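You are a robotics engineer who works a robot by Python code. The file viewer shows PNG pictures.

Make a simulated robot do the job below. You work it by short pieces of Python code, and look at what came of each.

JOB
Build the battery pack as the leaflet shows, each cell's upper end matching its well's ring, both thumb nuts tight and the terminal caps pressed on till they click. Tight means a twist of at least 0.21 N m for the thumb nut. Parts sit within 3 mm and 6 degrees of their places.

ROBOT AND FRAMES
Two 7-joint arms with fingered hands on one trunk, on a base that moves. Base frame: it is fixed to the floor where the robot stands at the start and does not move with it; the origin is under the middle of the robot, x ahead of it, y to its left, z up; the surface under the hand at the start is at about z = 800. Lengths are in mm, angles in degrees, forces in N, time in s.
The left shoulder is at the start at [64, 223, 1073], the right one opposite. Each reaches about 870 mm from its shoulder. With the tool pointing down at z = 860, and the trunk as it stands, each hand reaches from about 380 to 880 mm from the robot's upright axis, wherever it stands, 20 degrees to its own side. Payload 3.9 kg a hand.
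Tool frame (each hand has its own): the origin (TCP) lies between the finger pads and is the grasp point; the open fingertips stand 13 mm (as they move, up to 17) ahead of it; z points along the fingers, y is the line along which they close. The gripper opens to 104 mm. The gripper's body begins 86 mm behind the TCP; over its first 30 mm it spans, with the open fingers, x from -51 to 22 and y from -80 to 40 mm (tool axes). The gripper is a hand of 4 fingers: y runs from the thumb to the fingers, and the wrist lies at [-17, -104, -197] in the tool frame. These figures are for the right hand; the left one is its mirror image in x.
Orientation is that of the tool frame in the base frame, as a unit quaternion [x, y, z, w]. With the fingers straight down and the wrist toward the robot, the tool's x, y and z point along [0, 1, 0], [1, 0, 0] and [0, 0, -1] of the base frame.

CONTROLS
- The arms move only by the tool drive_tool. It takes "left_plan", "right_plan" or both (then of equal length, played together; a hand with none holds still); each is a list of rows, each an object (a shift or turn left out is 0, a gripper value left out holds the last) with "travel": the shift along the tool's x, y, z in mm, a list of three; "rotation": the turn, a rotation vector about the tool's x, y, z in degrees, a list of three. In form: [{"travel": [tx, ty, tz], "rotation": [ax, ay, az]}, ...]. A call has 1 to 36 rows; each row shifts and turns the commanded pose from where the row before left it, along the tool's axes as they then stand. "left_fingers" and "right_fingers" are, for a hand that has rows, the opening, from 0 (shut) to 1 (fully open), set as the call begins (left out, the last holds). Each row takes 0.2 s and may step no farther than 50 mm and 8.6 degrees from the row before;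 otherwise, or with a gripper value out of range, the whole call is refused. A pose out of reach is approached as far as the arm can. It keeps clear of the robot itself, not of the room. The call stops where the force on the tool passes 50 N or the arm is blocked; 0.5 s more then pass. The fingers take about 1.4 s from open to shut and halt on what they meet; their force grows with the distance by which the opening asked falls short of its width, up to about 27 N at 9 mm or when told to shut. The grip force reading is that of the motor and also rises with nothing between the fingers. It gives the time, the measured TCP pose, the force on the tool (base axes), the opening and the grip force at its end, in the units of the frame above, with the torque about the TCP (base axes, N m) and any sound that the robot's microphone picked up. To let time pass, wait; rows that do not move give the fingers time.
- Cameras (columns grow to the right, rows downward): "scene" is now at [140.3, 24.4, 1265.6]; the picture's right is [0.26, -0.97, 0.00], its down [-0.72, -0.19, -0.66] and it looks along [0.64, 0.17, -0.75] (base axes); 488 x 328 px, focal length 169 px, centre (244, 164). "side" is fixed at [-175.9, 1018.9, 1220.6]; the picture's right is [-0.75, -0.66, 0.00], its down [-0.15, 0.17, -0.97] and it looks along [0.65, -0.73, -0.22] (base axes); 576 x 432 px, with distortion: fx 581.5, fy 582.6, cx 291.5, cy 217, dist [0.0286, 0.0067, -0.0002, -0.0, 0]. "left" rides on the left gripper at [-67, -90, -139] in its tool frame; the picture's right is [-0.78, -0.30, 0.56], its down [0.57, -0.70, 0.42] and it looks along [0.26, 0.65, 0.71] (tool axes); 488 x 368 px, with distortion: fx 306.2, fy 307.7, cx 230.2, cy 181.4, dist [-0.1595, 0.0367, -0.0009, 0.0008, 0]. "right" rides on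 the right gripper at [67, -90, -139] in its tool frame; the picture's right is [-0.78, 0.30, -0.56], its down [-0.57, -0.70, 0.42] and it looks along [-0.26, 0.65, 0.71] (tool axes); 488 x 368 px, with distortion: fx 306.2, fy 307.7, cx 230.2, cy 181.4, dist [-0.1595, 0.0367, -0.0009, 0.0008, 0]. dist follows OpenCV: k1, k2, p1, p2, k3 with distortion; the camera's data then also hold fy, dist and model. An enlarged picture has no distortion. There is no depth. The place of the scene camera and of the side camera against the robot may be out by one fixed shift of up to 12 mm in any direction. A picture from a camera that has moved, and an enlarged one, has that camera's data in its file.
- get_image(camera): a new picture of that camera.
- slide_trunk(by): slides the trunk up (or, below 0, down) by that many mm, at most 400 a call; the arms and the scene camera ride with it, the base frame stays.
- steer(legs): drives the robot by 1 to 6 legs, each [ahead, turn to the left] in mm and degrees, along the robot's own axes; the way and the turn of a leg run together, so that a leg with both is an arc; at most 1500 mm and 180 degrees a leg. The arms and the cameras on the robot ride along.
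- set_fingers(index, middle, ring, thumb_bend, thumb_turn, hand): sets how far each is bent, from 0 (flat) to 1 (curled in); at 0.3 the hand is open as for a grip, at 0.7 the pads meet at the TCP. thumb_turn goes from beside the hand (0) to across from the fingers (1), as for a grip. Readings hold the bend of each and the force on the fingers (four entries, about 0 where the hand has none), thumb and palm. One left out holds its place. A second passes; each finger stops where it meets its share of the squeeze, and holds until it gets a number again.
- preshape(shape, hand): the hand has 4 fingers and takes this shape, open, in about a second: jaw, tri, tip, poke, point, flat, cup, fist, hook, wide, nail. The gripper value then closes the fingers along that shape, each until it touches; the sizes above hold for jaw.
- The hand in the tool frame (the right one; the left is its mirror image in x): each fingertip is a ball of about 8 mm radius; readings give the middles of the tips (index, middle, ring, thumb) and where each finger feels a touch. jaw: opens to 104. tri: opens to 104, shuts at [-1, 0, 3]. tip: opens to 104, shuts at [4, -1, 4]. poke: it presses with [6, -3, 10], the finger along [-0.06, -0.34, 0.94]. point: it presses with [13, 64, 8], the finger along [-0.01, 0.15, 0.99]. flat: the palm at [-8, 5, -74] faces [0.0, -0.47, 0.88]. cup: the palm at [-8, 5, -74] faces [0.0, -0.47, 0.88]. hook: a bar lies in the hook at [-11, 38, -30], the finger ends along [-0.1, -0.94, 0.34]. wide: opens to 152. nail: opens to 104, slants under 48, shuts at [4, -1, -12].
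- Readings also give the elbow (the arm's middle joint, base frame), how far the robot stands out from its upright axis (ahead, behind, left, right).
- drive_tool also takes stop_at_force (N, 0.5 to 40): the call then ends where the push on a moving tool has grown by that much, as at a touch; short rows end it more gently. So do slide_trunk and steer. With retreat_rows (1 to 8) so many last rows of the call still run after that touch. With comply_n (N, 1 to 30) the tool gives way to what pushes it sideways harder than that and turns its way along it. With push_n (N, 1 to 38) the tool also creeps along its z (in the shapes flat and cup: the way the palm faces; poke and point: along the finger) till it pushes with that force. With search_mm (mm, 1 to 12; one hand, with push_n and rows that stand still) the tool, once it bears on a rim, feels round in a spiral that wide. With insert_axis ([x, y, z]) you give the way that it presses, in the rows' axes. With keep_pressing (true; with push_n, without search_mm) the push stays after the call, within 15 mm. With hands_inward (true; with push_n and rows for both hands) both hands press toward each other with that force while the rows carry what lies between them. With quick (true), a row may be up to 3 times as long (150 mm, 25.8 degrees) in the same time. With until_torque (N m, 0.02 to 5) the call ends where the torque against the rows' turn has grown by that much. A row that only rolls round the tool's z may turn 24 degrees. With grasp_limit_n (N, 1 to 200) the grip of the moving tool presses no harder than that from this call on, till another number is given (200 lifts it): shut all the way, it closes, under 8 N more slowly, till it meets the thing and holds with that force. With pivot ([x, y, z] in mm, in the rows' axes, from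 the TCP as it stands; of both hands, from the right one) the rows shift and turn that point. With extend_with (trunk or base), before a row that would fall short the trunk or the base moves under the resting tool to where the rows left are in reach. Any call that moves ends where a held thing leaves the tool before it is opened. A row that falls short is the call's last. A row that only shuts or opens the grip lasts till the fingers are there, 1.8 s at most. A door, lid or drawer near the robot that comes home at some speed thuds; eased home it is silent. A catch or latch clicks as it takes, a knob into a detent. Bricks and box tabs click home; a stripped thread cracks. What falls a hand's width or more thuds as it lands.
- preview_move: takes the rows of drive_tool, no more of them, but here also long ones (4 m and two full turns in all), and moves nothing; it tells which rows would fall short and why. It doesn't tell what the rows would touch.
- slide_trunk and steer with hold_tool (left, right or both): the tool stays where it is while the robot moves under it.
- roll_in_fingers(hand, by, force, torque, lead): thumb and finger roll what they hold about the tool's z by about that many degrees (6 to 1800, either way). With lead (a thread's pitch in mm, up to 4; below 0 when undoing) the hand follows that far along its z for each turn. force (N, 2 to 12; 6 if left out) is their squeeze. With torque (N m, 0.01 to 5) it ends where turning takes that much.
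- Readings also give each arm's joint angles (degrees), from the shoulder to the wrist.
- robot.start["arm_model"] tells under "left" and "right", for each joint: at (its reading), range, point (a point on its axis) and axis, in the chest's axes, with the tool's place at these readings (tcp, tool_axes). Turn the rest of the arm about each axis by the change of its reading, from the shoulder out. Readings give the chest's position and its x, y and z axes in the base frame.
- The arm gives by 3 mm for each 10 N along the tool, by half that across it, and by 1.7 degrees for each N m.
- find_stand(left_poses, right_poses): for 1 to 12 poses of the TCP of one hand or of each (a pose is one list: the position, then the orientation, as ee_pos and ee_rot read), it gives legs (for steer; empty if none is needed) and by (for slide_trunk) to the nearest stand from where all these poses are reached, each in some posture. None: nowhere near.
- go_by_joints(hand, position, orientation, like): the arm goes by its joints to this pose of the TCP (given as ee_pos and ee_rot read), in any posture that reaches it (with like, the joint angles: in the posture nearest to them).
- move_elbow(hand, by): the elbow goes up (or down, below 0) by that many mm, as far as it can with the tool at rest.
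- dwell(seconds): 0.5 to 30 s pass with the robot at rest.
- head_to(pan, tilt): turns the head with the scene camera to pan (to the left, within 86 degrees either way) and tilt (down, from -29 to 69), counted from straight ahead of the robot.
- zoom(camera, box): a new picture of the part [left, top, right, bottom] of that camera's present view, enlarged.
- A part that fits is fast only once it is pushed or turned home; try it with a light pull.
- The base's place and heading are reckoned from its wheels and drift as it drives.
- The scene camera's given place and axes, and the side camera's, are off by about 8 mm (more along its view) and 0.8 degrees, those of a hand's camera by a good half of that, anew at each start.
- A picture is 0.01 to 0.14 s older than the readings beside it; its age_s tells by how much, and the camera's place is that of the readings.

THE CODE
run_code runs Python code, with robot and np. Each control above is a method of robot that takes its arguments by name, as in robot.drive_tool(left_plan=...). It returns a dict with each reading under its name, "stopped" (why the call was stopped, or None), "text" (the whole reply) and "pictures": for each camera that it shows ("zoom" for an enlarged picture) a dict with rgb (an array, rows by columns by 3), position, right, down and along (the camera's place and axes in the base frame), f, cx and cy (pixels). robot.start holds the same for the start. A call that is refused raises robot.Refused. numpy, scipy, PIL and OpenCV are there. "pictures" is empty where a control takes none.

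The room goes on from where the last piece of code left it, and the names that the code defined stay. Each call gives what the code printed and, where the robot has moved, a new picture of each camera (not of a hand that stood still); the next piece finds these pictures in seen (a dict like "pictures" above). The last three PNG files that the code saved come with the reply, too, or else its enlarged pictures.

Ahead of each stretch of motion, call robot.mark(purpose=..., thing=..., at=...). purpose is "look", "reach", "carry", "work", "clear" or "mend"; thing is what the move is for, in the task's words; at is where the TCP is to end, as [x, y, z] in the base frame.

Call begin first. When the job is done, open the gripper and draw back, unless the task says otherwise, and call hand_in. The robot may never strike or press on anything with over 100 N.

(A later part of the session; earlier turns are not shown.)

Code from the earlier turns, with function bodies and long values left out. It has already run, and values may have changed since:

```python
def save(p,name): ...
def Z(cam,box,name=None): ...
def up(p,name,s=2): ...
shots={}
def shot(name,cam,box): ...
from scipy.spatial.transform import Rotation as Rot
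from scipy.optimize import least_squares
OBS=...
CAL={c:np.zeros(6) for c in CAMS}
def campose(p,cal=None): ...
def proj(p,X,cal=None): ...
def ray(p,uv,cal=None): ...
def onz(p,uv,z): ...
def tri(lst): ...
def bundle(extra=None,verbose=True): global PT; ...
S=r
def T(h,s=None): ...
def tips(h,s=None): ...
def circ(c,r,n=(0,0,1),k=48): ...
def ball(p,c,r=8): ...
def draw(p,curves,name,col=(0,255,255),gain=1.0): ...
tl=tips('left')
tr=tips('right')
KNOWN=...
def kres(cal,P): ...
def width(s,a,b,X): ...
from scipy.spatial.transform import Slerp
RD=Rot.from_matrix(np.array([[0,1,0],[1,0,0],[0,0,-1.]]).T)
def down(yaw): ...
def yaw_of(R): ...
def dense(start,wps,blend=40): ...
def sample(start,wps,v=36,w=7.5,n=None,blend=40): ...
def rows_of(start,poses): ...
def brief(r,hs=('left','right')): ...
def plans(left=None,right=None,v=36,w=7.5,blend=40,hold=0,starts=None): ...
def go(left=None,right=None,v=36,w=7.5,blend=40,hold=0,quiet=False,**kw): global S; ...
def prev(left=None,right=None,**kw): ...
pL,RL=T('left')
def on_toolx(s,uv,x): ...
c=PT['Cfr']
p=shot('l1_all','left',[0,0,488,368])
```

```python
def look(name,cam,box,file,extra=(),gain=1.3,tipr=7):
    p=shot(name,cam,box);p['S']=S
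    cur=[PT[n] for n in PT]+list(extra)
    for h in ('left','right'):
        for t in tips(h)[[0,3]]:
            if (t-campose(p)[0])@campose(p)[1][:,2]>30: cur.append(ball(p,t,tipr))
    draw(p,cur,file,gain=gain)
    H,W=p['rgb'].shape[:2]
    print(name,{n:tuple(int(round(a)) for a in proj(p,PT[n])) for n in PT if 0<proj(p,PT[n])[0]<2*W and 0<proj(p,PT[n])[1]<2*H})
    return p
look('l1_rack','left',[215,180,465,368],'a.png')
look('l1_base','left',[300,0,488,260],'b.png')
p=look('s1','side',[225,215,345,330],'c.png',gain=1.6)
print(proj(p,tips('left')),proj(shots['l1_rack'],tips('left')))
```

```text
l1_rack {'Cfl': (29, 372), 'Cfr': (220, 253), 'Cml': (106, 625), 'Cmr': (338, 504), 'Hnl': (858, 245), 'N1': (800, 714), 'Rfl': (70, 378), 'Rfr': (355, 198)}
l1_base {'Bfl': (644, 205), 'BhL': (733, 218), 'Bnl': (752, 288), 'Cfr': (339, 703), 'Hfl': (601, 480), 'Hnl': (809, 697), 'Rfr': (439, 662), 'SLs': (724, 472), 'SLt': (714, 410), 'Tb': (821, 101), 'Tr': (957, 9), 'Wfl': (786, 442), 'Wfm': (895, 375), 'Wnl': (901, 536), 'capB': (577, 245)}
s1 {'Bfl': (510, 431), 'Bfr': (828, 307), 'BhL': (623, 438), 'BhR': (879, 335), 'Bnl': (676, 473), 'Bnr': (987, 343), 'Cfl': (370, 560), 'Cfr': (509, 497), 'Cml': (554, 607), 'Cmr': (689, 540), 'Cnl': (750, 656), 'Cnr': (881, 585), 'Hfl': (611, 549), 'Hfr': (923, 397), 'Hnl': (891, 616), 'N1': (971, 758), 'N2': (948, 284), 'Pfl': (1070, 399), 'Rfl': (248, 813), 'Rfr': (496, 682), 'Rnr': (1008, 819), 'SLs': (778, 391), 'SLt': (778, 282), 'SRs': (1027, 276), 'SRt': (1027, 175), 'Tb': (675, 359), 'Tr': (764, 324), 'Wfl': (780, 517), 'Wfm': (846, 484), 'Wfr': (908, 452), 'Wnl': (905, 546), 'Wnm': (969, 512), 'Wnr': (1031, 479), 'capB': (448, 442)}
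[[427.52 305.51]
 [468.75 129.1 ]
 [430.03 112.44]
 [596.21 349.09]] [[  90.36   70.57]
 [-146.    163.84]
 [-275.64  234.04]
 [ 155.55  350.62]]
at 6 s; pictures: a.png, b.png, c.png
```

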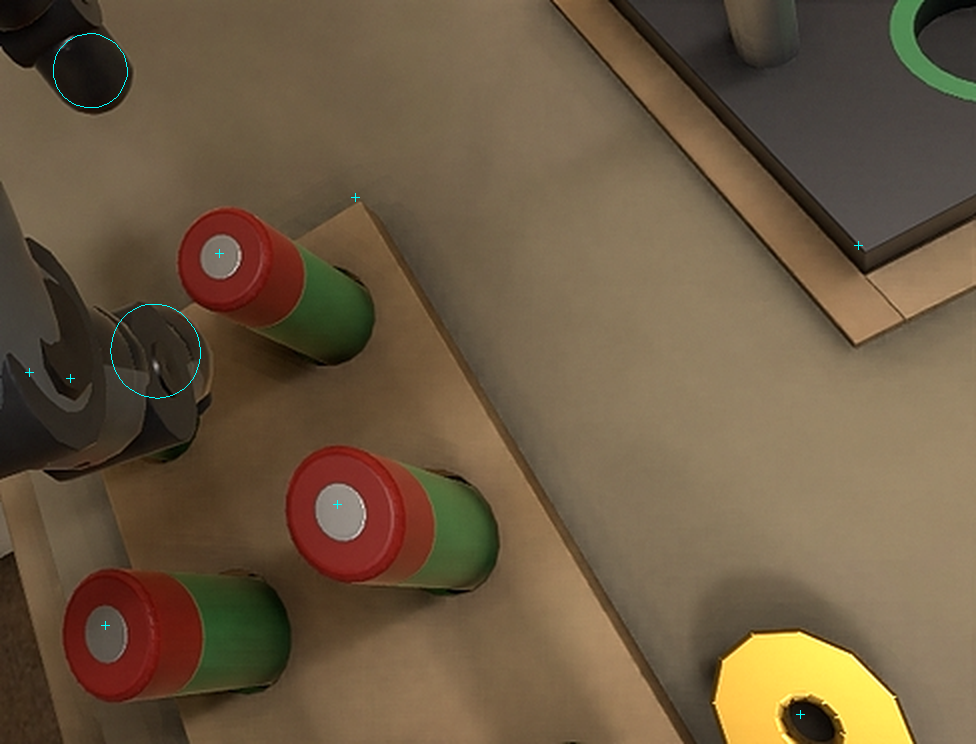

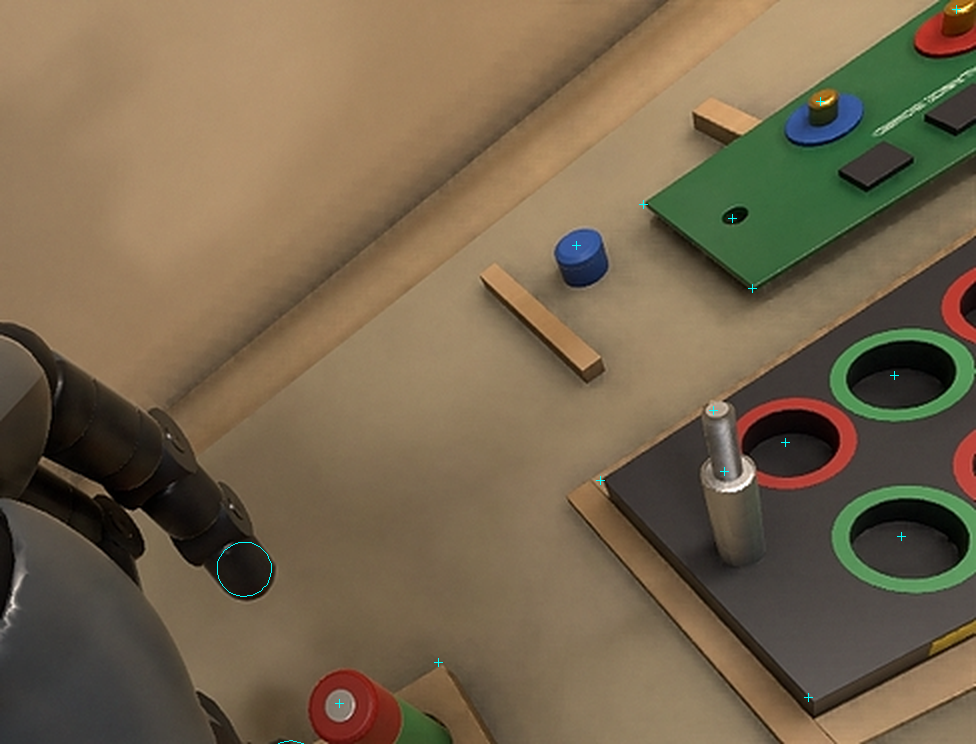

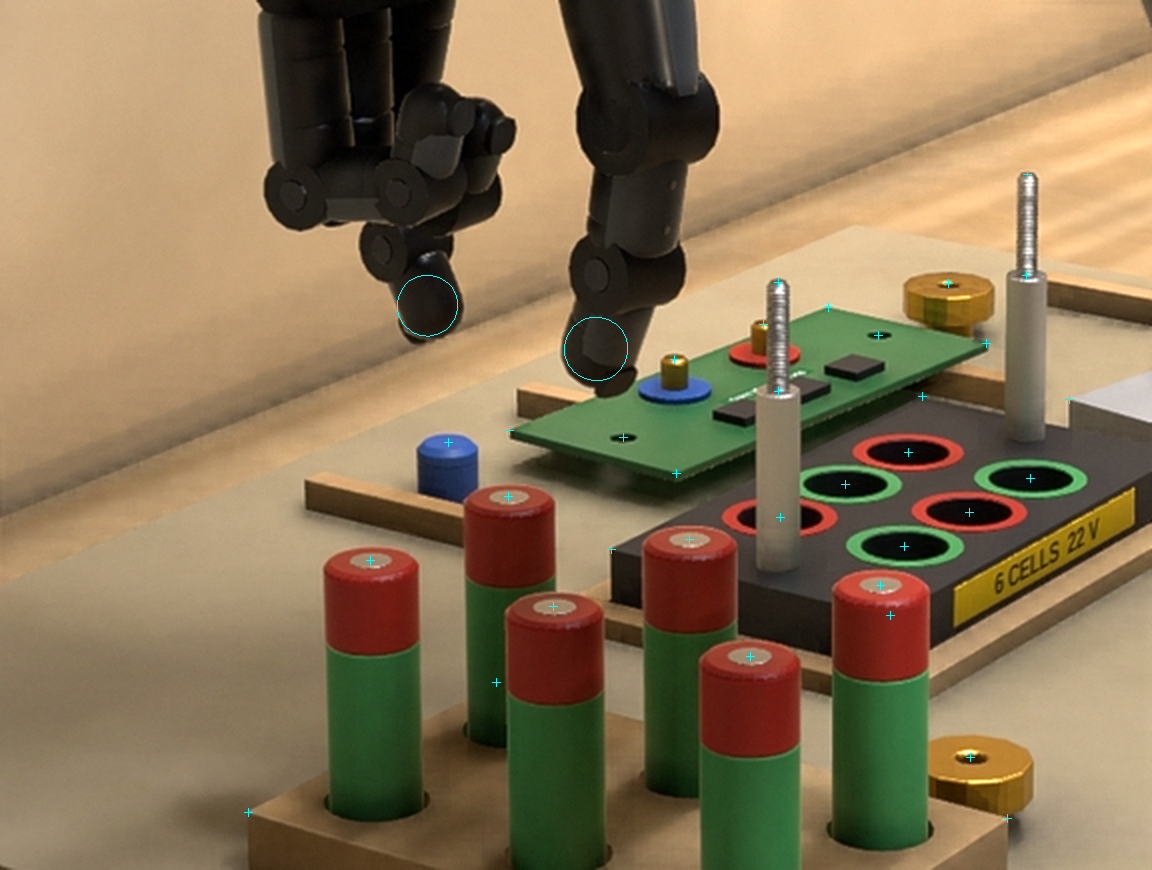

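```python
OBS['l1_rack']=dict(Cfr=(221,256),Cml=(105,634),Cmr=(340,512),Hnl=(864,251),N1=(810,719),Rfr=(362,202))
OBS['l1_base']=dict(Bfl=(647,203),BhL=(735,215),Bnl=(755,286),Cfr=(339,705),Hfl=(605,481),Hnl=(814,702),Rfr=(444,665),SLs=(728,472),SLt=(718,409),Tb=(824,97),Wfl=(792,442),Wfm=(902,374),Wnl=(910,538),capB=(581,244))
tl=tips('left')
KNOWN+=[('s1',tl[0],(430,309)),('s1',tl[3],(595,356)),('l1_rack',tl[0],(93,74))]
bundle(kres)
print(kres(CAL,PT).reshape(-1,2).T)
for n in ['Cfr','Cmr','Cnr','Cfl','Wfl','Wfm','Wfr','Wnl','Wnm','Wnr','SLt','SRt','SLs','Rfr']: print(n,PT[n])
print(np.linalg.norm(PT['SLs']-PT['SRs']),np.linalg.norm(PT['Wfl']-PT['Wfr']),np.linalg.norm(PT['Wfl']-PT['Wnl']),np.linalg.norm(PT['Cfl']-PT['Cnl']))
```

```text
h2_base rms 0.84 max 2.3 Hnl
h2_rack rms 1.08 max 2.2 Rnr
h2_plate rms 0.57 max 2.1 Pnl
l0_rack rms 0.94 max 2.0 Rnr
l0_base rms 1.01 max 2.6 Bfl
r0_board rms 0.74 max 1.7 Bfr
s_rack rms 0.7 max 1.8 capB
s_base rms 0.67 max 1.6 Bfl
s_plate rms 0.56 max 1.4 Pnl
l1_rack rms 0.7 max 1.3 N1
l1_base rms 1.01 max 2.2 Wnl
scene [-12.37   5.35  -0.51  -0.79   1.1    0.15]
side [-1.19  2.68  2.5  -0.23 -0.02  0.4 ]
left [-7.    0.45  1.44 -0.12  0.13 -0.06]
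right [ -0.83   0.23 -10.38  -0.27  -0.21   0.12]
[[ 0.2   0.86 -1.27 -0.46 -0.15 -0.16 -2.41  1.13 -0.78 -0.92  0.27 -0.19]
 [ 0.52 -0.57  0.75 -0.3   0.03  2.22  0.27  0.06 -0.   -0.23 -0.98 -0.48]]
Cfr [477.19 325.27 882.33]
Cmr [427.46 320.31 882.33]
Cnr [377.79 315.3  882.4 ]
Cfl [472.02 375.02 882.34]
Wfl [510.59 187.75 832.16]
Wfm [513.74 156.83 832.14]
Wfr [517.11 125.94 832.14]
Wnl [472.81 184.06 832.19]
Wnm [476.09 153.19 832.14]
Wnr [479.32 122.13 832.19]
SLt [488.92 215.44 905.65]
SRt [501.34  95.52 905.74]
SLs [488.8  215.38 877.62]
Rfr [498.41 305.88 826.16]
120.55152269182383 62.15679489605408 37.96664252636523 99.91147680954842
at 6 s; pictures: none, as the robot has not moved
```

```python
PIN={'left':np.array([-4.4,-1.2,4.0]),'right':np.array([4.4,-1.2,4.0])}
def tcp_for(X,R,off): return np.array(X,float)-R.apply(off)
def grip(h,val,**kw):
    global S
    S=robot.drive_tool(**{h+'_plan':[{'travel':[0,0,0]}],h+'_fingers':val},**kw);brief(S,[h]);return S
R=down(6);g=tcp_for(PT['Cfr']-[0,0,9],R,PIN['left'])
go(left=[(g,R)],v=20)
grip('left',0.0,grasp_limit_n=14)
print(S['text'])
look('l2','left',[170,170,370,320],'a.png',extra=[circ(PT['Cfr'],10.4)])
look('s2','side',[235,245,331,330],'b.png',gain=1.6)
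```

```text
t 7.3 stopped None
left [479.1 327.5 880. ] yaw 6.2 z [0.007, -0.001, -1.0] F [-0.1, -0.9, 0.0] M [0.01, 0.01, 0.02] w 37.6 g 0.0
   tips [-8.8, 25.6, 4.2] [-0.8, -28.3, 3.3] ff [0.0, 0.1, 0.0, 0.0, 0.1, 0.0] q [-15.7, 89.5, 9.1, 139.0, 54.2, -64.0, 59.0]
  >> left joints allow a turn about the tool's z of: [230.0, -110.0]
   err left [ 1.18 -2.27  2.67] [-0.06 -0.41  0.16]
t 8.6 stopped None
left [479.1 327.7 879.7] yaw 6.2 z [0.007, -0.001, -1.0] F [0.7, -0.5, 0.1] M [-0.02, 0.0, -0.01] w 15.9 g 13.5
   tips [-7.7, 12.1, 4.4] [2.1, -17.9, 2.3] ff [10.1, 0.1, 0.1, 0.0, 10.4, 0.0] q [-15.8, 89.4, 9.1, 139.0, 54.2, -64.0, 59.0]
  >> left_touch: [[-5.8, 8.4, 4.0], -, -, [1.0, -11.8, 1.6]]
  >> left joints allow a turn about the tool's z of: [230.0, -110.0]
t: 8.6
left_ee_pos: [479.1, 327.7, 879.7]
left_ee_rot: [0.668, 0.744, 0.002, 0.003]
left_force: [0.7, -0.5, 0.1]
left_mean force: [-0.04, 0.0, 0.01]
left_ft_torque: [-0.02, 0.0, -0.01]
left_gripper_width: 15.9
left_gripper_force: 13.5
left_shape: tip
left_bend: [0.66, 0.95, 0.97, 0.62, 1.0]
left_finger forces: [10.1, 0.1, 0.1, 0.0, 10.4, 0.0]
left_fingertips: [[-7.7, 12.1, 4.4], [10.8, -3.0, -47.6], [30.2, -7.0, -56.7], [2.1, -17.9, 2.3]]
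left_touch: [[-5.8, 8.4, 4.0], -, -, [1.0, -11.8, 1.6]]
left_joint angles: [-15.8, 89.4, 9.1, 139.0, 54.2, -64.0, 59.0]
left_elbow: [68.0, 512.6, 1068.8]
right_ee_pos: [612.6, -4.8, 1080.5]
right_ee_rot: [0.707, 0.707, 0.0, 0.0]
right_force: [0.1, 0.3, 0.6]
right_mean force: [0.0, 0.03, -0.13]
right_ft_torque: [0.02, 0.0, 0.0]
right_gripper_width: 103.3
right_gripper_force: 0.0
right_shape: jaw
right_bend: [0.3, 0.3, 0.3, 0.3, 0.98]
right_finger forces: [0.0, 0.1, 0.0, 0.0, 0.0, 0.1]
right_fingertips: [[12.2, 59.5, 2.9], [-11.1, 59.5, 3.9], [-35.2, 59.3, 0.4], [-0.4, -60.1, 0.7]]
right_joint angles: [98.7, 45.8, -60.1, 78.1, -108.1, 88.8, -128.2]
right_elbow: [353.1, -313.7, 1181.8]
left joints allow a turn about the tool's z of: [230.0, -110.0]
trunk travel left (down, up): [-525.0, 415.0]
robot x, y, heading: [-1.1, 1.6, 0.1]
stands out: [691.0, 235.0, 581.0, 384.0]
chest position: [2.0, 1.0, 1069.7]
chest axes: [[1.0, 0.0, -0.0003], [0.0, 1.0, -0.0002], [0.0003, 0.0002, 1.0]]
head pan, tilt: [13.9, 49.9]
l2 {'Cfl': (35, 524), 'Cfr': (339, 325), 'Rfl': (152, 543), 'Rfr': (604, 256)}
s2 {'Bfl': (507, 275), 'Bfr': (938, 108), 'BhL': (661, 285), 'BhR': (1007, 146), 'Bnl': (733, 333), 'Cfl': (319, 450), 'Cfr': (506, 365), 'Cml': (567, 513), 'Cmr': (750, 423), 'Cnl': (832, 581), 'Cnr': (1009, 484), 'Hfl': (645, 436), 'Hfr': (1066, 229), 'Hnl': (1023, 527), 'N1': (1131, 718), 'N2': (1100, 77), 'Rfl': (154, 792), 'Rfr': (497, 615), 'SLs': (870, 222), 'SLt': (869, 74), 'Tb': (730, 178), 'Tr': (851, 131), 'Wfl': (874, 392), 'Wfm': (963, 348), 'Wfr': (1047, 305), 'Wnl': (1043, 432), 'Wnm': (1129, 385), 'capB': (425, 291)}
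at 9 s; pictures: scene, left, side, a.png, b.png
```

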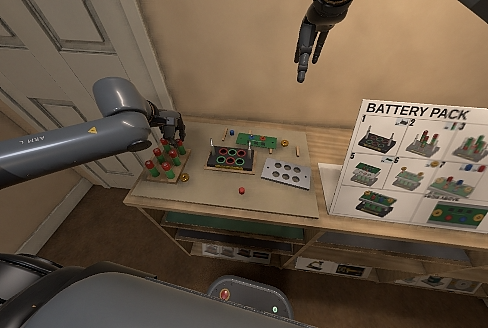

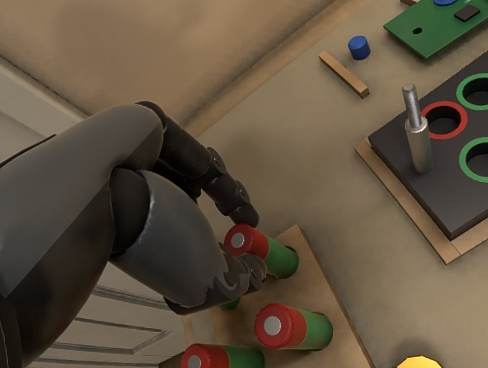

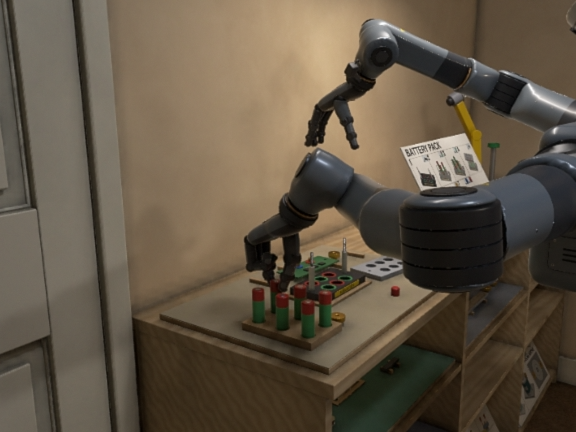

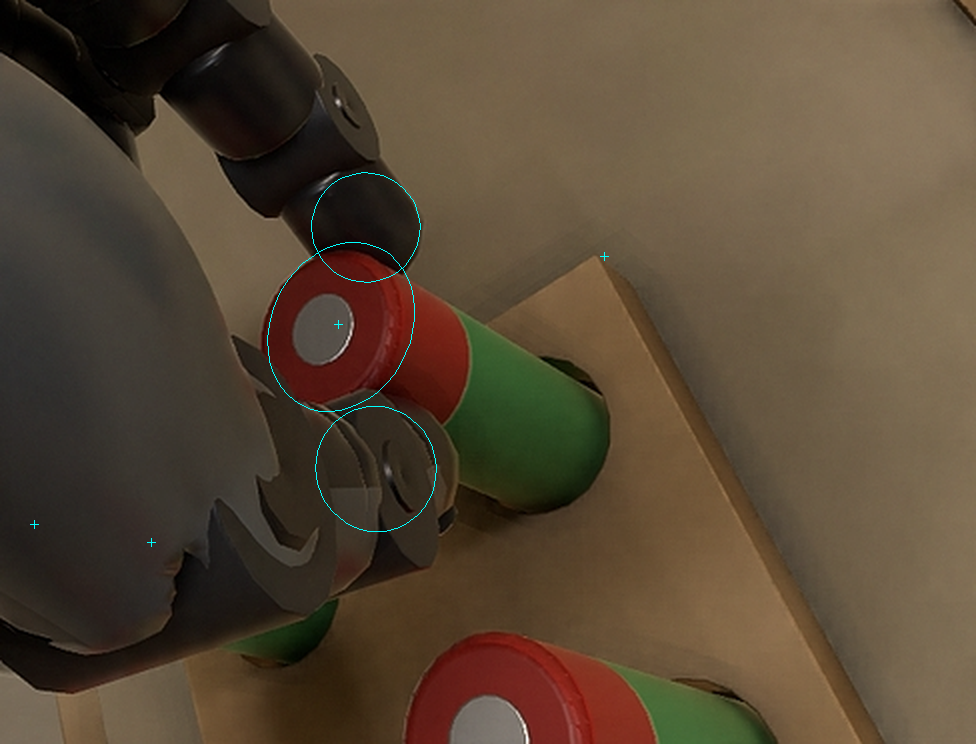

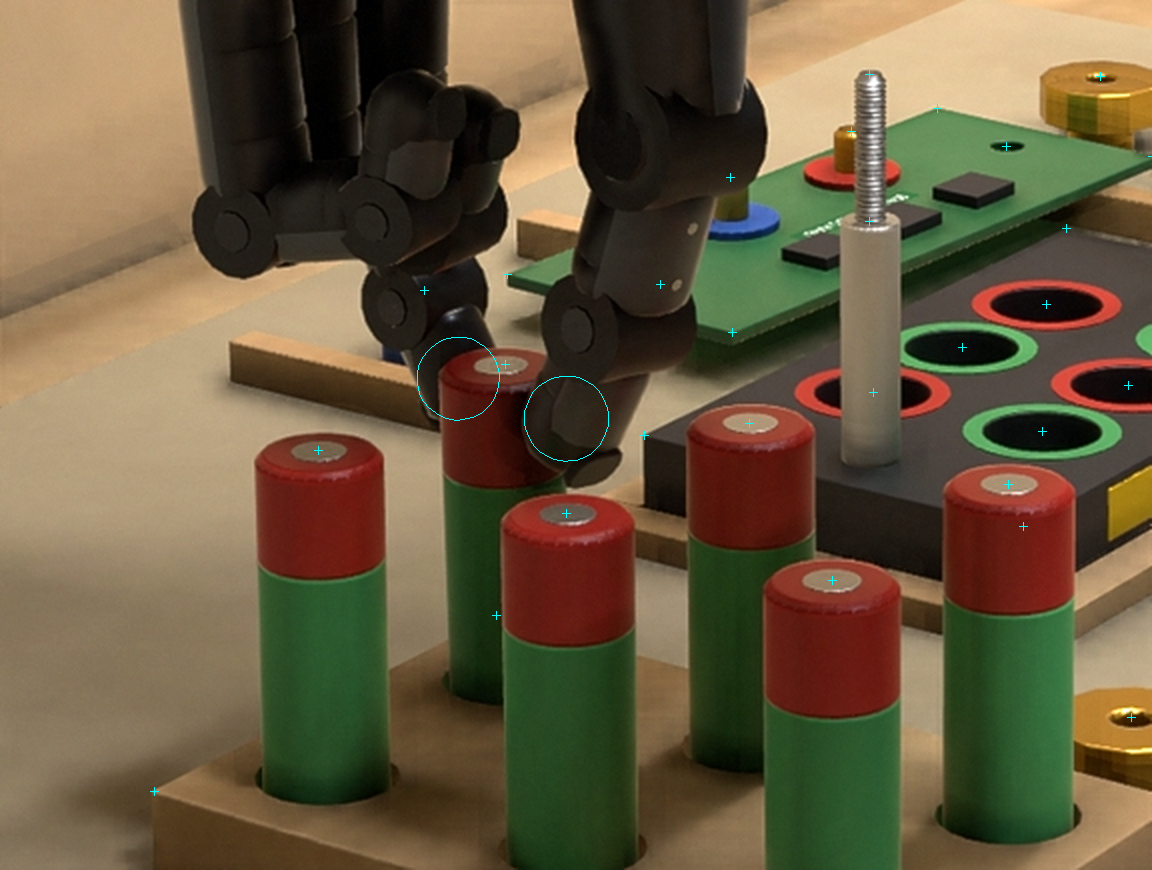

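```python
WR={'left':np.array([17,-104,-197.]),'right':np.array([-17,-104,-197.])}
def wd(h,p,R):
    sh=np.array(S['chest position'])+[64,223 if h=='left' else -223,1]
    return np.linalg.norm(np.array(p)+R.apply(WR[h])-sh)
print('limit',wd('left',*T('left')))
def chk(h,wps,start=None):
    ps=sample(T(h) if start is None else start,wps);print(h,'wrist dist',[int(wd(h,*q)) for q in ps])
PIN={'left':np.array([-2.6,-2.2,3.2]),'right':np.array([2.6,-2.2,3.2])}
p0,R0=T('left')
top_in=R0.inv().apply(PT['Cfr']+[-0.5,0.5,0]-p0);print(top_in)
R=down(-45);hov=tcp_for(PT['Wfr']+[0,0,82],R,top_in)
wps=[(p0+[0,0,35],R0,8),(p0+[15,-15,112],down(-8)),(hov+[0,0,75],down(-42)),(hov,R)]
chk('left',wps)
robot.mark(purpose="carry",thing="first cell, red end up",at=[float(x) for x in hov])
go(left=wps)
```

```text
limit 325.5368389818767
[-1.66 -2.58 -2.65]
left wrist dist [325, 327, 341, 357, 366, 370, 375, 382, 392, 400, 397, 395, 394]
t 11.8 stopped None
left [519.3 126.8 910.7] yaw -44.8 z [-0.005, 0.002, -1.0] F [-0.3, -0.9, -0.7] M [0.0, 0.0, -0.03] w 12.5 g 13.9
   tips [-8.1, 13.2, 4.4] [0.0, -17.0, 2.8] ff [12.3, 0.1, 0.0, 0.0, 12.6, 0.0] q [-43.8, 142.8, 45.9, 123.4, 110.2, -23.5, 14.8]
  >> left_touch: [[-4.6, 8.6, 4.0], -, -, [0.6, -11.1, 2.9]]
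  >> left joints allow a turn about the tool's z of: [40.0, 0.0]
   err left [-0.82  1.52 -0.79] [0.12 0.3  0.18]
at 12 s; pictures: scene, left, side
```

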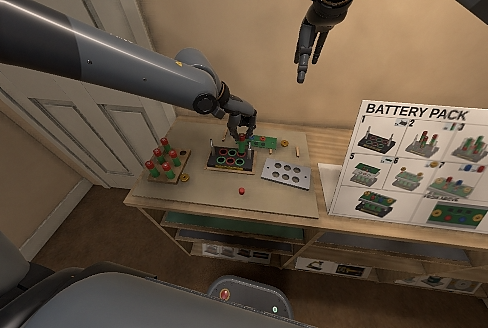

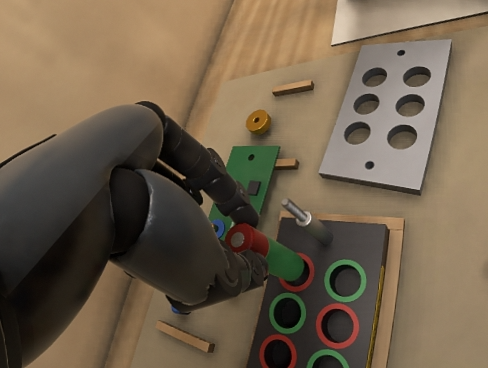

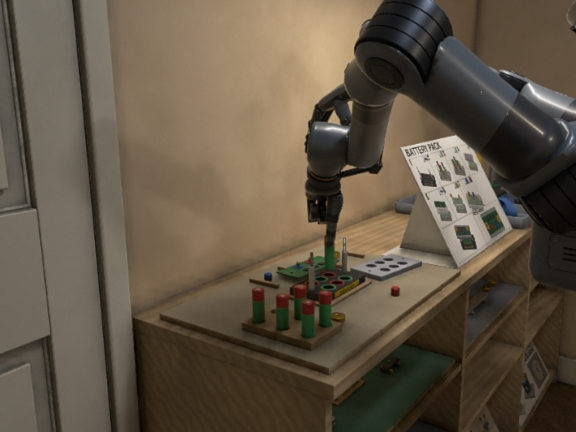

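```python
from scipy.ndimage import map_coordinates, gaussian_filter
CR,CLn=10.4,70.0
def cell_curves(p,top,ax,red_top=True):
    o=campose(p)[0];top=np.array(top,float);ax=np.array(ax,float)/np.linalg.norm(ax)
    v=o-top;v-=ax*(v@ax);D=np.linalg.norm(v);v/=D;u=np.cross(ax,v);c=CR/D;s=np.sqrt(1-c*c)
    out=[np.array([top+CR*(c*v+k*s*u),top+CLn*ax+CR*(c*v+k*s*u)]) for k in (1,-1)]
    return out+[circ(top+ax*1.5,CR,ax),circ(top+ax*(CLn-1.5),CR,ax),circ(top,4.2,ax)]
def box_around(cam,pts,margin=10):
    p=robot.get_image(camera=cam)['pictures'][cam];p['cam']=cam
    o,R=campose(p);q=(np.array(pts)-o)@R;x=q[:,:2]/q[:,2:]
    if 'dist' in p and p['dist'] is not None:
        r2=(x**2).sum(1,keepdims=True);x=x*(1+p['dist'][0]*r2+p['dist'][1]*r2**2)
    uv=x*p['f']+[p['cx'],p['cy']];H,W=p['rgb'].shape[:2]
    lo=uv.min(0)-margin;hi=uv.max(0)+margin;c=(lo+hi)/2;s=max((hi-lo)[0]/W,(hi-lo)[1]/H,1/6);s=min(s,1)
    c=np.clip(c,[W*s/2,H*s/2],[W-W*s/2,H-H*s/2])
    return [int(max(0,np.floor(c[0]-W*s/2))),int(max(0,np.floor(c[1]-H*s/2))),int(min(W,np.ceil(c[0]+W*s/2))),int(min(H,np.ceil(c[1]+H*s/2)))]
p0,R0=T('left');top=p0+R0.apply(top_in);ax=np.array([0,0,-1.])
for cam,f,m in (('left','a.png',45),('scene','b.png',12),('side','c.png',15)):
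    b=box_around(cam,[top,PT['Wfr'],PT['Wnr']],m)
    p=shot('t',cam,b)
    look(cam[:2]+'3',cam,b,f,extra=cell_curves(p,top,ax)+[circ(PT['Wfr'],11.1)])
```

```text
le3 {'BhL': (97, 388), 'Bnl': (192, 500), 'Hfr': (414, 132), 'Hnr': (917, 178), 'SRs': (517, 140), 'SRt': (430, 64), 'Tb': (82, 178), 'Wfm': (444, 590), 'Wfr': (481, 391), 'Wnm': (689, 665), 'Wnr': (719, 439)}
sc3 {'Bfl': (469, 141), 'Bfr': (914, 201), 'BhL': (492, 204), 'BhR': (864, 256), 'Bnl': (431, 262), 'Bnr': (901, 328), 'Hfl': (163, 294), 'Hfr': (651, 342), 'Hnl': (92, 503), 'Hnr': (622, 560), 'P1': (927, 522), 'P4': (902, 626), 'Pfl': (796, 430), 'PhL': (811, 547), 'Pnl': (726, 652), 'SLs': (155, 285), 'SLt': (141, 208), 'SRs': (594, 328), 'SRt': (598, 251), 'Tb': (619, 170), 'Tr': (749, 187), 'Wfl': (289, 360), 'Wfm': (393, 371), 'Wfr': (498, 381), 'Wnl': (262, 457), 'Wnm': (370, 468), 'Wnr': (479, 479), 'capB': (388, 123)}
si3 {'Bfr': (359, 412), 'BhL': (38, 617), 'BhR': (438, 456), 'Bnl': (121, 672), 'Bnr': (607, 469), 'Cmr': (141, 777), 'Cnr': (441, 848), 'Hfl': (20, 791), 'Hfr': (507, 552), 'Hnr': (918, 640), 'N2': (547, 376), 'P1': (984, 531), 'P2': (1088, 494), 'P4': (1151, 577), 'Pfl': (738, 557), 'PhL': (966, 590), 'Pnl': (1107, 663), 'SLs': (280, 544), 'SLt': (279, 373), 'SRs': (670, 363), 'SRt': (671, 205), 'Tb': (118, 493), 'Tr': (259, 439), 'Wfl': (284, 741), 'Wfm': (387, 690), 'Wfr': (485, 640), 'Wnl': (480, 787), 'Wnm': (580, 733), 'Wnr': (676, 681)}
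at 12 s; pictures: a.png, b.png, c.png
```

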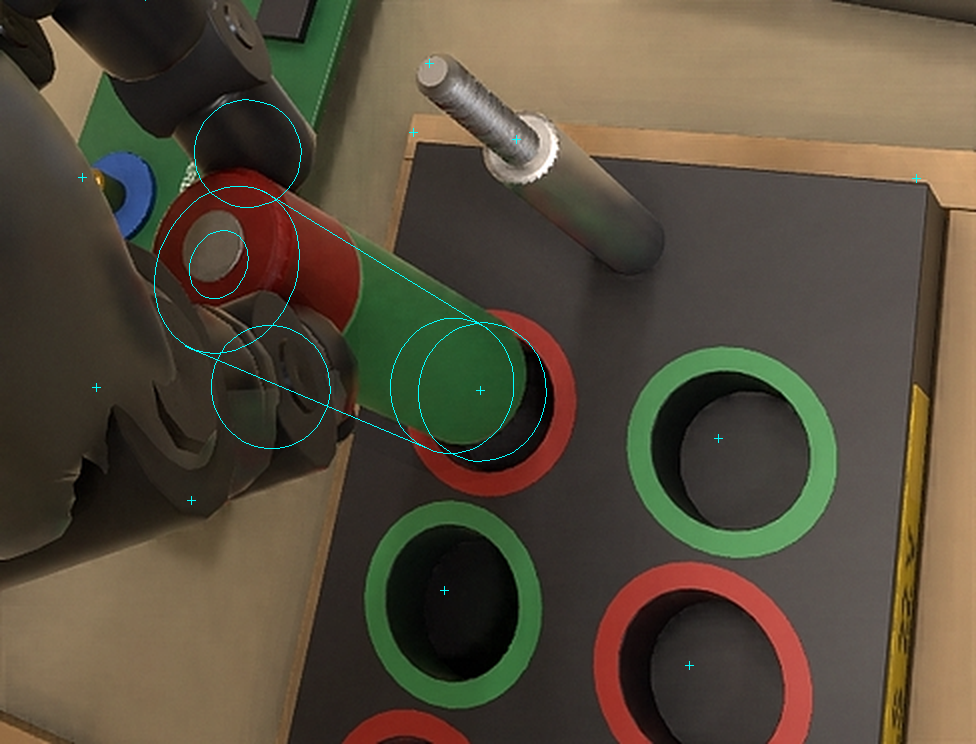

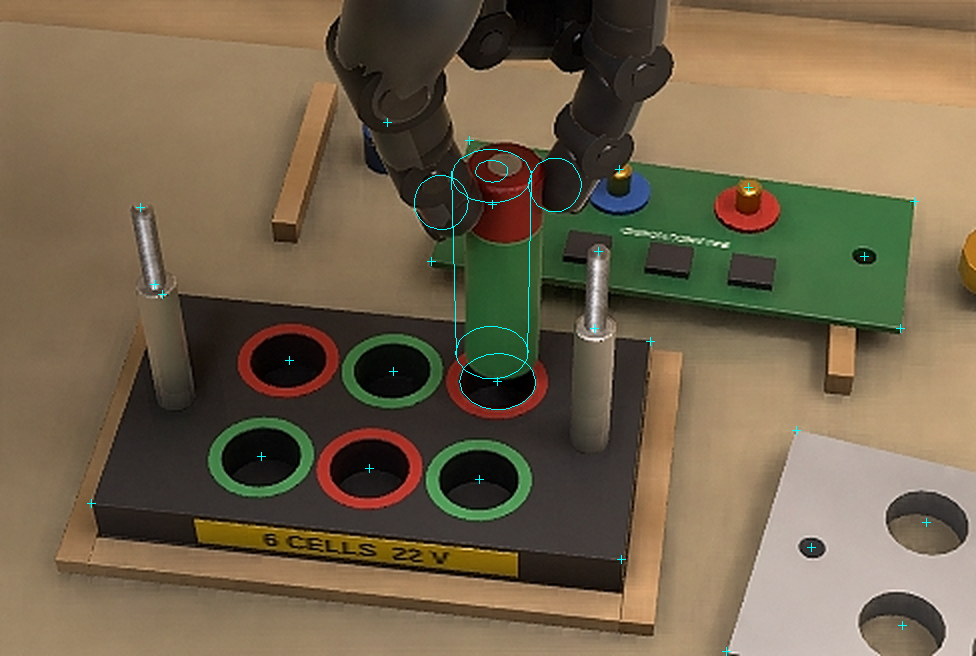

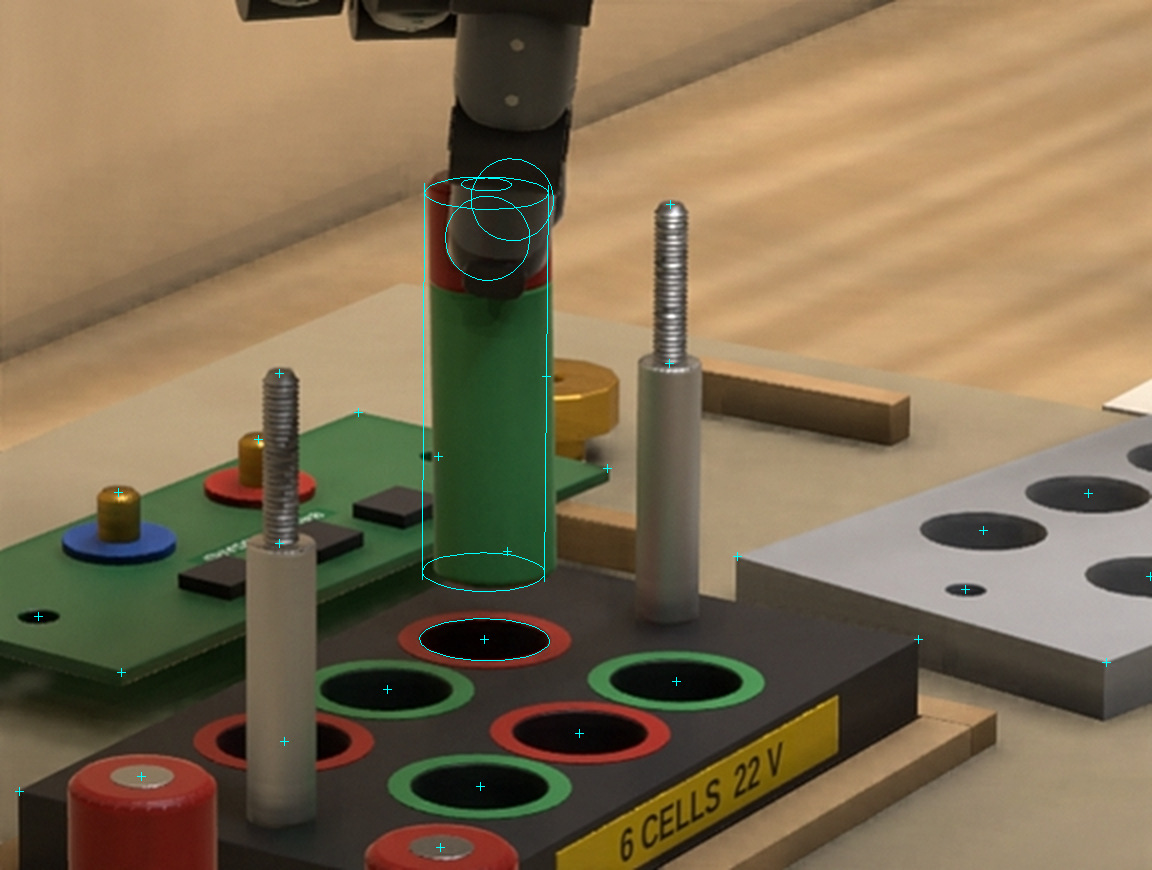

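```python
def prep(p):
    if 'lab' not in p:
        f=p['rgb'].astype(np.float32);f=np.stack([gaussian_filter(f[...,i],0.7) for i in range(3)],-1)
        p['lab']=np.log(f+12)
    return p['lab']
def profile(p,uv,nrm,rng):
    L=prep(p);s=np.arange(-rng-4,rng+4.01,0.5);t=np.stack([-nrm[:,1],nrm[:,0]],1);acc=0
    for k in (-2,0,2):
        q=(uv[:,None]+nrm[:,None]*s[None,:,None]+t[:,None]*k)/2-0.5
        acc=acc+np.stack([map_coordinates(L[...,i],[q[...,1],q[...,0]],order=1,mode='nearest') for i in range(3)],-1)/3
    return s,acc
def colr(kind,a):
    if kind=='g': return a[...,1]-a[...,0]
    if kind=='r': return a[...,0]-a[...,1]
    if kind=='b': return a[...,2]-a[...,0]
    if kind=='y': return a[...,0]-a[...,2]
    if kind=='l': return a.mean(-1)
    if kind=='d': return -a.mean(-1)
THR={'g':0.25,'r':0.7,'b':0.4,'y':0.9,'l':-99,'d':-99}
def find_edges(p,X,Xout,kinds,rng,cal=None,tang=None):
    # X on the edge, Xout a little to the outer side; kinds = colour on the inner side
    uv=proj(p,X,cal);n=proj(p,Xout,cal)-uv
    if tang is not None:
        t=proj(p,X+tang*.1,cal)-uv;t/=np.linalg.norm(t,axis=1,keepdims=True)+1e-12;n=n-t*(n*t).sum(1,keepdims=True)
    n/=np.linalg.norm(n,axis=1,keepdims=True)+1e-12
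    s,a=profile(p,uv,n,rng);H,W=p['rgb'].shape[:2];found=uv.copy();w=np.zeros(len(uv))
    for i in range(len(uv)):
        if not(6<uv[i,0]<2*W-6 and 6<uv[i,1]<2*H-6): continue
        c=colr(kinds[i],a[i]);lin=np.exp(a[i])
        g=(c[:-8]-c[8:]);ins=c[:-8]>THR[kinds[i]];sc=g*ins*(1-0.3*(s[4:-4]/(rng+2))**2)
        j=sc.argmax()
        if sc[j]<0.12: continue
        gg=np.linalg.norm(lin[2:]-lin[:-2],axis=1)**2;k=j+3;lo=max(0,k-5);hi=min(len(gg),k+6)
        off=(gg[lo:hi]*s[1:-1][lo:hi]).sum()/gg[lo:hi].sum()
        found[i]=uv[i]+n[i]*off;w[i]=min(1,sc[j]/0.3)
    return found,n,w
RO,RI=14.7,11.1
WCOL=dict(Wfl='r',Wfm='g',Wfr='r',Wnl='g',Wnm='r',Wnr='g')
def ring_model(names):
    X=[];O=[];K=[];Tn=[]
    for nme in names:
        for a in np.linspace(0,2*np.pi,28,endpoint=False):
            d=np.array([np.cos(a),np.sin(a),0]);t=np.array([-d[1],d[0],0])
            for rr,sg in ((RO,1),(RI,-1)): X.append(PT[nme]+rr*d);O.append(PT[nme]+(rr+.1*sg)*d);K.append(WCOL[nme]);Tn.append(t)
    return np.array(X),np.array(O),K,np.array(Tn)
def register(p,names=tuple(WCOL),rngs=(18,8,4,3),pts=None,verbose=True):
    X,O,K,Tn=ring_model(names);c0=CAL[p['cam']].copy();cal=p.get('cal',c0).copy()
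    sig=np.array([2,2,2,.25,.25,.25]) if p['cam'] in('left','right') else np.array([.7,.7,.7,.05,.05,.05])
    for rng in rngs:
        f,n,w=find_edges(p,X,O,K,rng,cal,Tn)
        def res(c):
            r=[w*((proj(p,X,c)-f)*n).sum(1)/1.5,(c-c0)/sig]
            if pts: r.append(np.concatenate([proj(p,PT[k],c)-uv for k,uv in pts.items()]))
            return np.concatenate(r)
        cal=least_squares(res,cal,loss='cauchy',f_scale=max(1,rng/5)).x
    e=((proj(p,X,cal)-f)*n).sum(1)[w>0]
    p['cal']=cal
    if verbose: print(' reg',p['cam'],cal-c0,'n',len(e),'inl',(abs(e)<1.5).sum(),'med',np.median(abs(e)).round(2),'bias out/in',np.median((((proj(p,X,cal)-f)*n).sum(1))[0::2][w[0::2]>0]).round(2),np.median((((proj(p,X,cal)-f)*n).sum(1))[1::2][w[1::2]>0]).round(2))
_campose=campose
def campose(p,cal=None): return _campose(p,p.get('cal') if cal is None else cal)
REDL=19.6
def cell_model(p,top,ax,red_top):
    o=campose(p)[0];v=o-top;v=v-ax*(v@ax);D=np.linalg.norm(v);v=v/D;u=np.cross(ax,v);c=CR/D;s=np.sqrt(1-c*c)
    X=[];O=[];K=[];Tn=[];b=REDL if red_top else CLn-REDL
    for k in (1,-1):
        d=c*v+k*s*u
        for t in np.linspace(4,CLn-4,28):
            X.append(top+t*ax+CR*d);O.append(top+t*ax+(CR+.1)*d);K.append('r' if (t<b)==red_top else 'g');Tn.append(ax)
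    for a in np.linspace(-1.1,1.1,14):
        d=np.cos(a)*v+np.sin(a)*u;t=np.cross(ax,d);sg=1 if red_top else -1
        X.append(top+b*ax+CR*d);O.append(top+(b+.1*sg)*ax+CR*d);K.append('r');Tn.append(t)
    return np.array(X),np.array(O),K,np.array(Tn)
def fit_cell(pics,top,ax,red_top=True,rngs=(20,10,5,3),files=('a.png','b.png','c.png')):
    ax0=np.array(ax,float)/np.linalg.norm(ax);e1=np.cross(ax0,[1,0,0] if abs(ax0[0])<.9 else [0,1,0]);e1/=np.linalg.norm(e1);e2=np.cross(ax0,e1)
    def un(x): a=ax0+x[3]*e1/70+x[4]*e2/70;return np.array(top)+x[:3],a/np.linalg.norm(a)
    x=np.zeros(5)
    for rng in rngs:
        E=[]
        for p in pics:
            X,O,K,Tn=cell_model(p,*un(x),red_top);E.append(find_edges(p,X,O,K,rng,None,Tn))
        def res(x): return np.concatenate([w*((proj(p,cell_model(p,*un(x),red_top)[0])-f)*n).sum(1)/1.5 for p,(f,n,w) in zip(pics,E)]+[x/15])
        x=least_squares(res,x,loss='cauchy',f_scale=max(1,rng/5)).x
    t,a=un(x)
    for p,(f,n,w),fn in zip(pics,E,files):
        e=((proj(p,cell_model(p,t,a,red_top)[0])-f)*n).sum(1)[w>0];print(' cell',p['cam'],'n',len(e),'inl',(abs(e)<2).sum(),'med',np.median(abs(e)).round(2) if len(e) else None,'bias',np.median(e).round(2) if len(e) else None)
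        draw(p,cell_curves(p,t,a)+[circ(t+a*(REDL if red_top else CLn-REDL),CR,a)]+[circ(PT[k],RI) for k in WCOL],fn,gain=1.3)
    print(' top',t,'bottom',t+CLn*a,'tilt',np.degrees(np.arccos(min(1,abs(a[2])))).round(2))
    return t,a
pics=[shots[n] for n in ('le3','sc3','si3')]
for p in pics: register(p,pts=dict(SRt=(433,71),Wnr=(732,452),Wfm=(453,605)) if p['cam']=='left' else None)
t,a=fit_cell(pics,top,ax)
t2,a2=fit_cell(pics[1:],t,a,files=())
print('well',PT['Wfr'])
```

```text
reg left [-0.75 -0.5   2.01  0.06  0.02 -0.08] n 187 inl 168 med 0.5 bias out/in -0.44 -0.09
 reg scene [-0.02 -0.09  1.37 -0.01  0.01  0.  ] n 319 inl 299 med 0.7 bias out/in -0.62 -0.88
 reg side [ 0.09 -0.03  0.14 -0.01  0.    0.02] n 288 inl 157 med 1.32 bias out/in -0.67 -1.8
 cell left n 28 inl 26 med 0.49 bias 0.4
 cell scene n 44 inl 42 med 0.62 bias 0.3
 cell side n 24 inl 20 med 0.88 bias -0.34
 top [518.93 124.56 915.7 ] bottom [515.88 124.5  845.77] tilt 2.5
 top [518.5  124.52 915.75] bottom [516.07 124.42 845.79] tilt 1.99
well [517.11 125.94 832.14]
at 12 s; pictures: a.png, b.png, c.png
```

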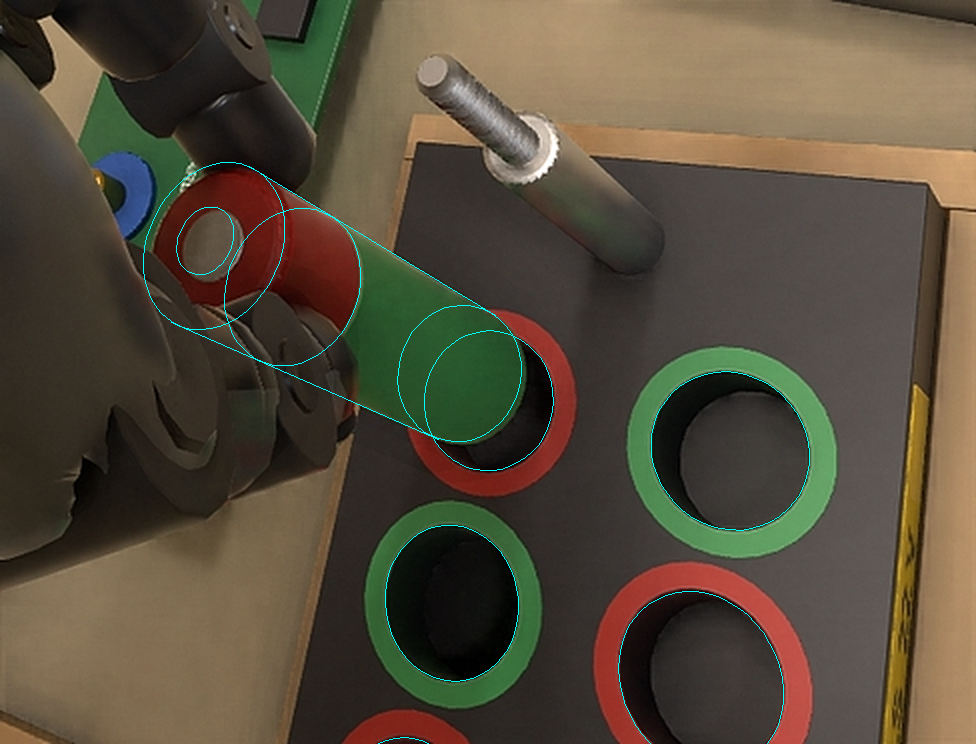

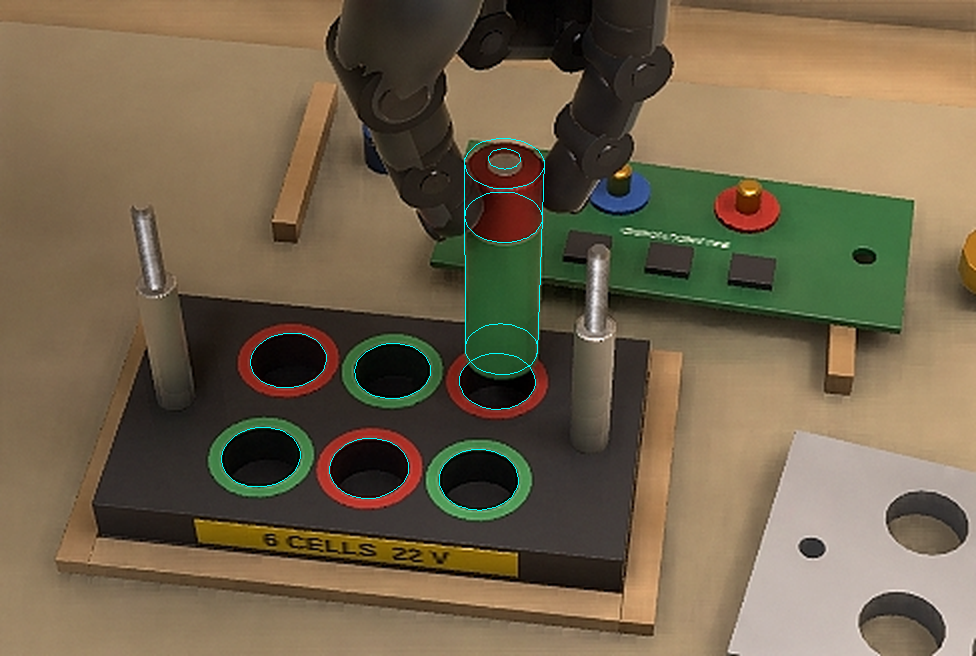

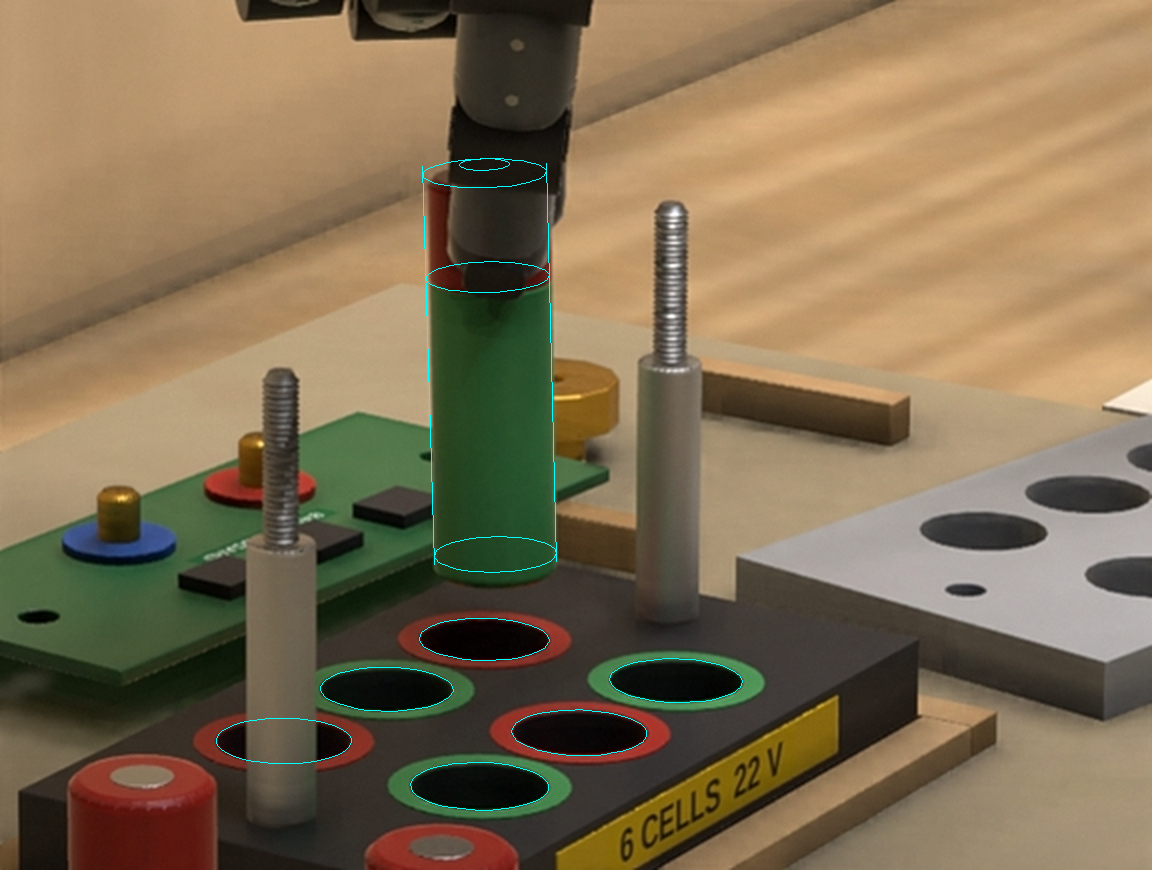

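```python
REDL=18.2;RI=11.25;RO=14.6
t,a=fit_cell(pics,t,a,files=())
def align(a,b):
    a=np.array(a,float);b=np.array(b,float);v=np.cross(a,b);s=np.linalg.norm(v)
    return Rot.identity() if s<1e-9 else Rot.from_rotvec(v/s*np.arctan2(s,a@b))
def insert_cell(h,t,a,well,depth=17,force=4):
    global S
    p0,R0=T(h);bot=t+CLn*a;off=R0.inv().apply(bot-p0);R=align(a,[0,0,-1])*R0;W=PT[well]
    zs=bot[2]-W[2];z1=min(zs,4.0)
    poses=[]
    for f in (.35,.75,1):
        Rf=Slerp([0,1],Rot.concatenate([R0,R]))(f);b=bot+(np.r_[W[:2],W[2]+z1]-bot)*f;poses.append((tcp_for(b,Rf,off),Rf))
    for z in np.arange(z1-3.5,-depth-3,-3.5): poses.append((tcp_for(W+[0,0,z],R,off),R))
    S=robot.drive_tool(**{h+'_plan':rows_of((p0,R0),poses)},stop_at_force=force);brief(S,[h])
    p,Rn=T(h);print('foot at',p+Rn.apply(off)-W)
    return off
off=insert_cell('left',t,a,'Wfr')
```

```text
top [518.79 124.58 914.35] bottom [515.82 124.5  844.42] tilt 2.43
t 14.4 stopped stopped in row 9 (left hand): the force on the tool changed by as much as was asked; the commanded pose now lies on the row's line, as far along as the tool got
left [518.2 128.3 884.8] yaw -44.8 z [0.034, 0.008, -0.999] F [-0.1, 0.3, 1.4] M [-0.02, -0.01, -0.01] w 12.5 g 14.6
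   tips [-8.6, 11.8, 3.4] [0.0, -17.0, 2.8] ff [12.4, 0.1, 0.0, 0.0, 12.5, 0.0] q [-46.7, 142.7, 42.5, 126.1, 92.7, -17.8, 27.1]
  >> left_touch: [[-4.5, 9.1, 4.1], -, -, [0.7, -10.0, 2.4]]
  >> left joints allow a turn about the tool's z of: [0.0, 0.0]
  >> stopped in row 9 (left hand): the force on the tool changed by as much as was asked; the commanded pose now lies on the row's line, as far along as the tool got
foot at [  0.19   0.42 -13.72]
at 14 s; pictures: scene, left, side
```

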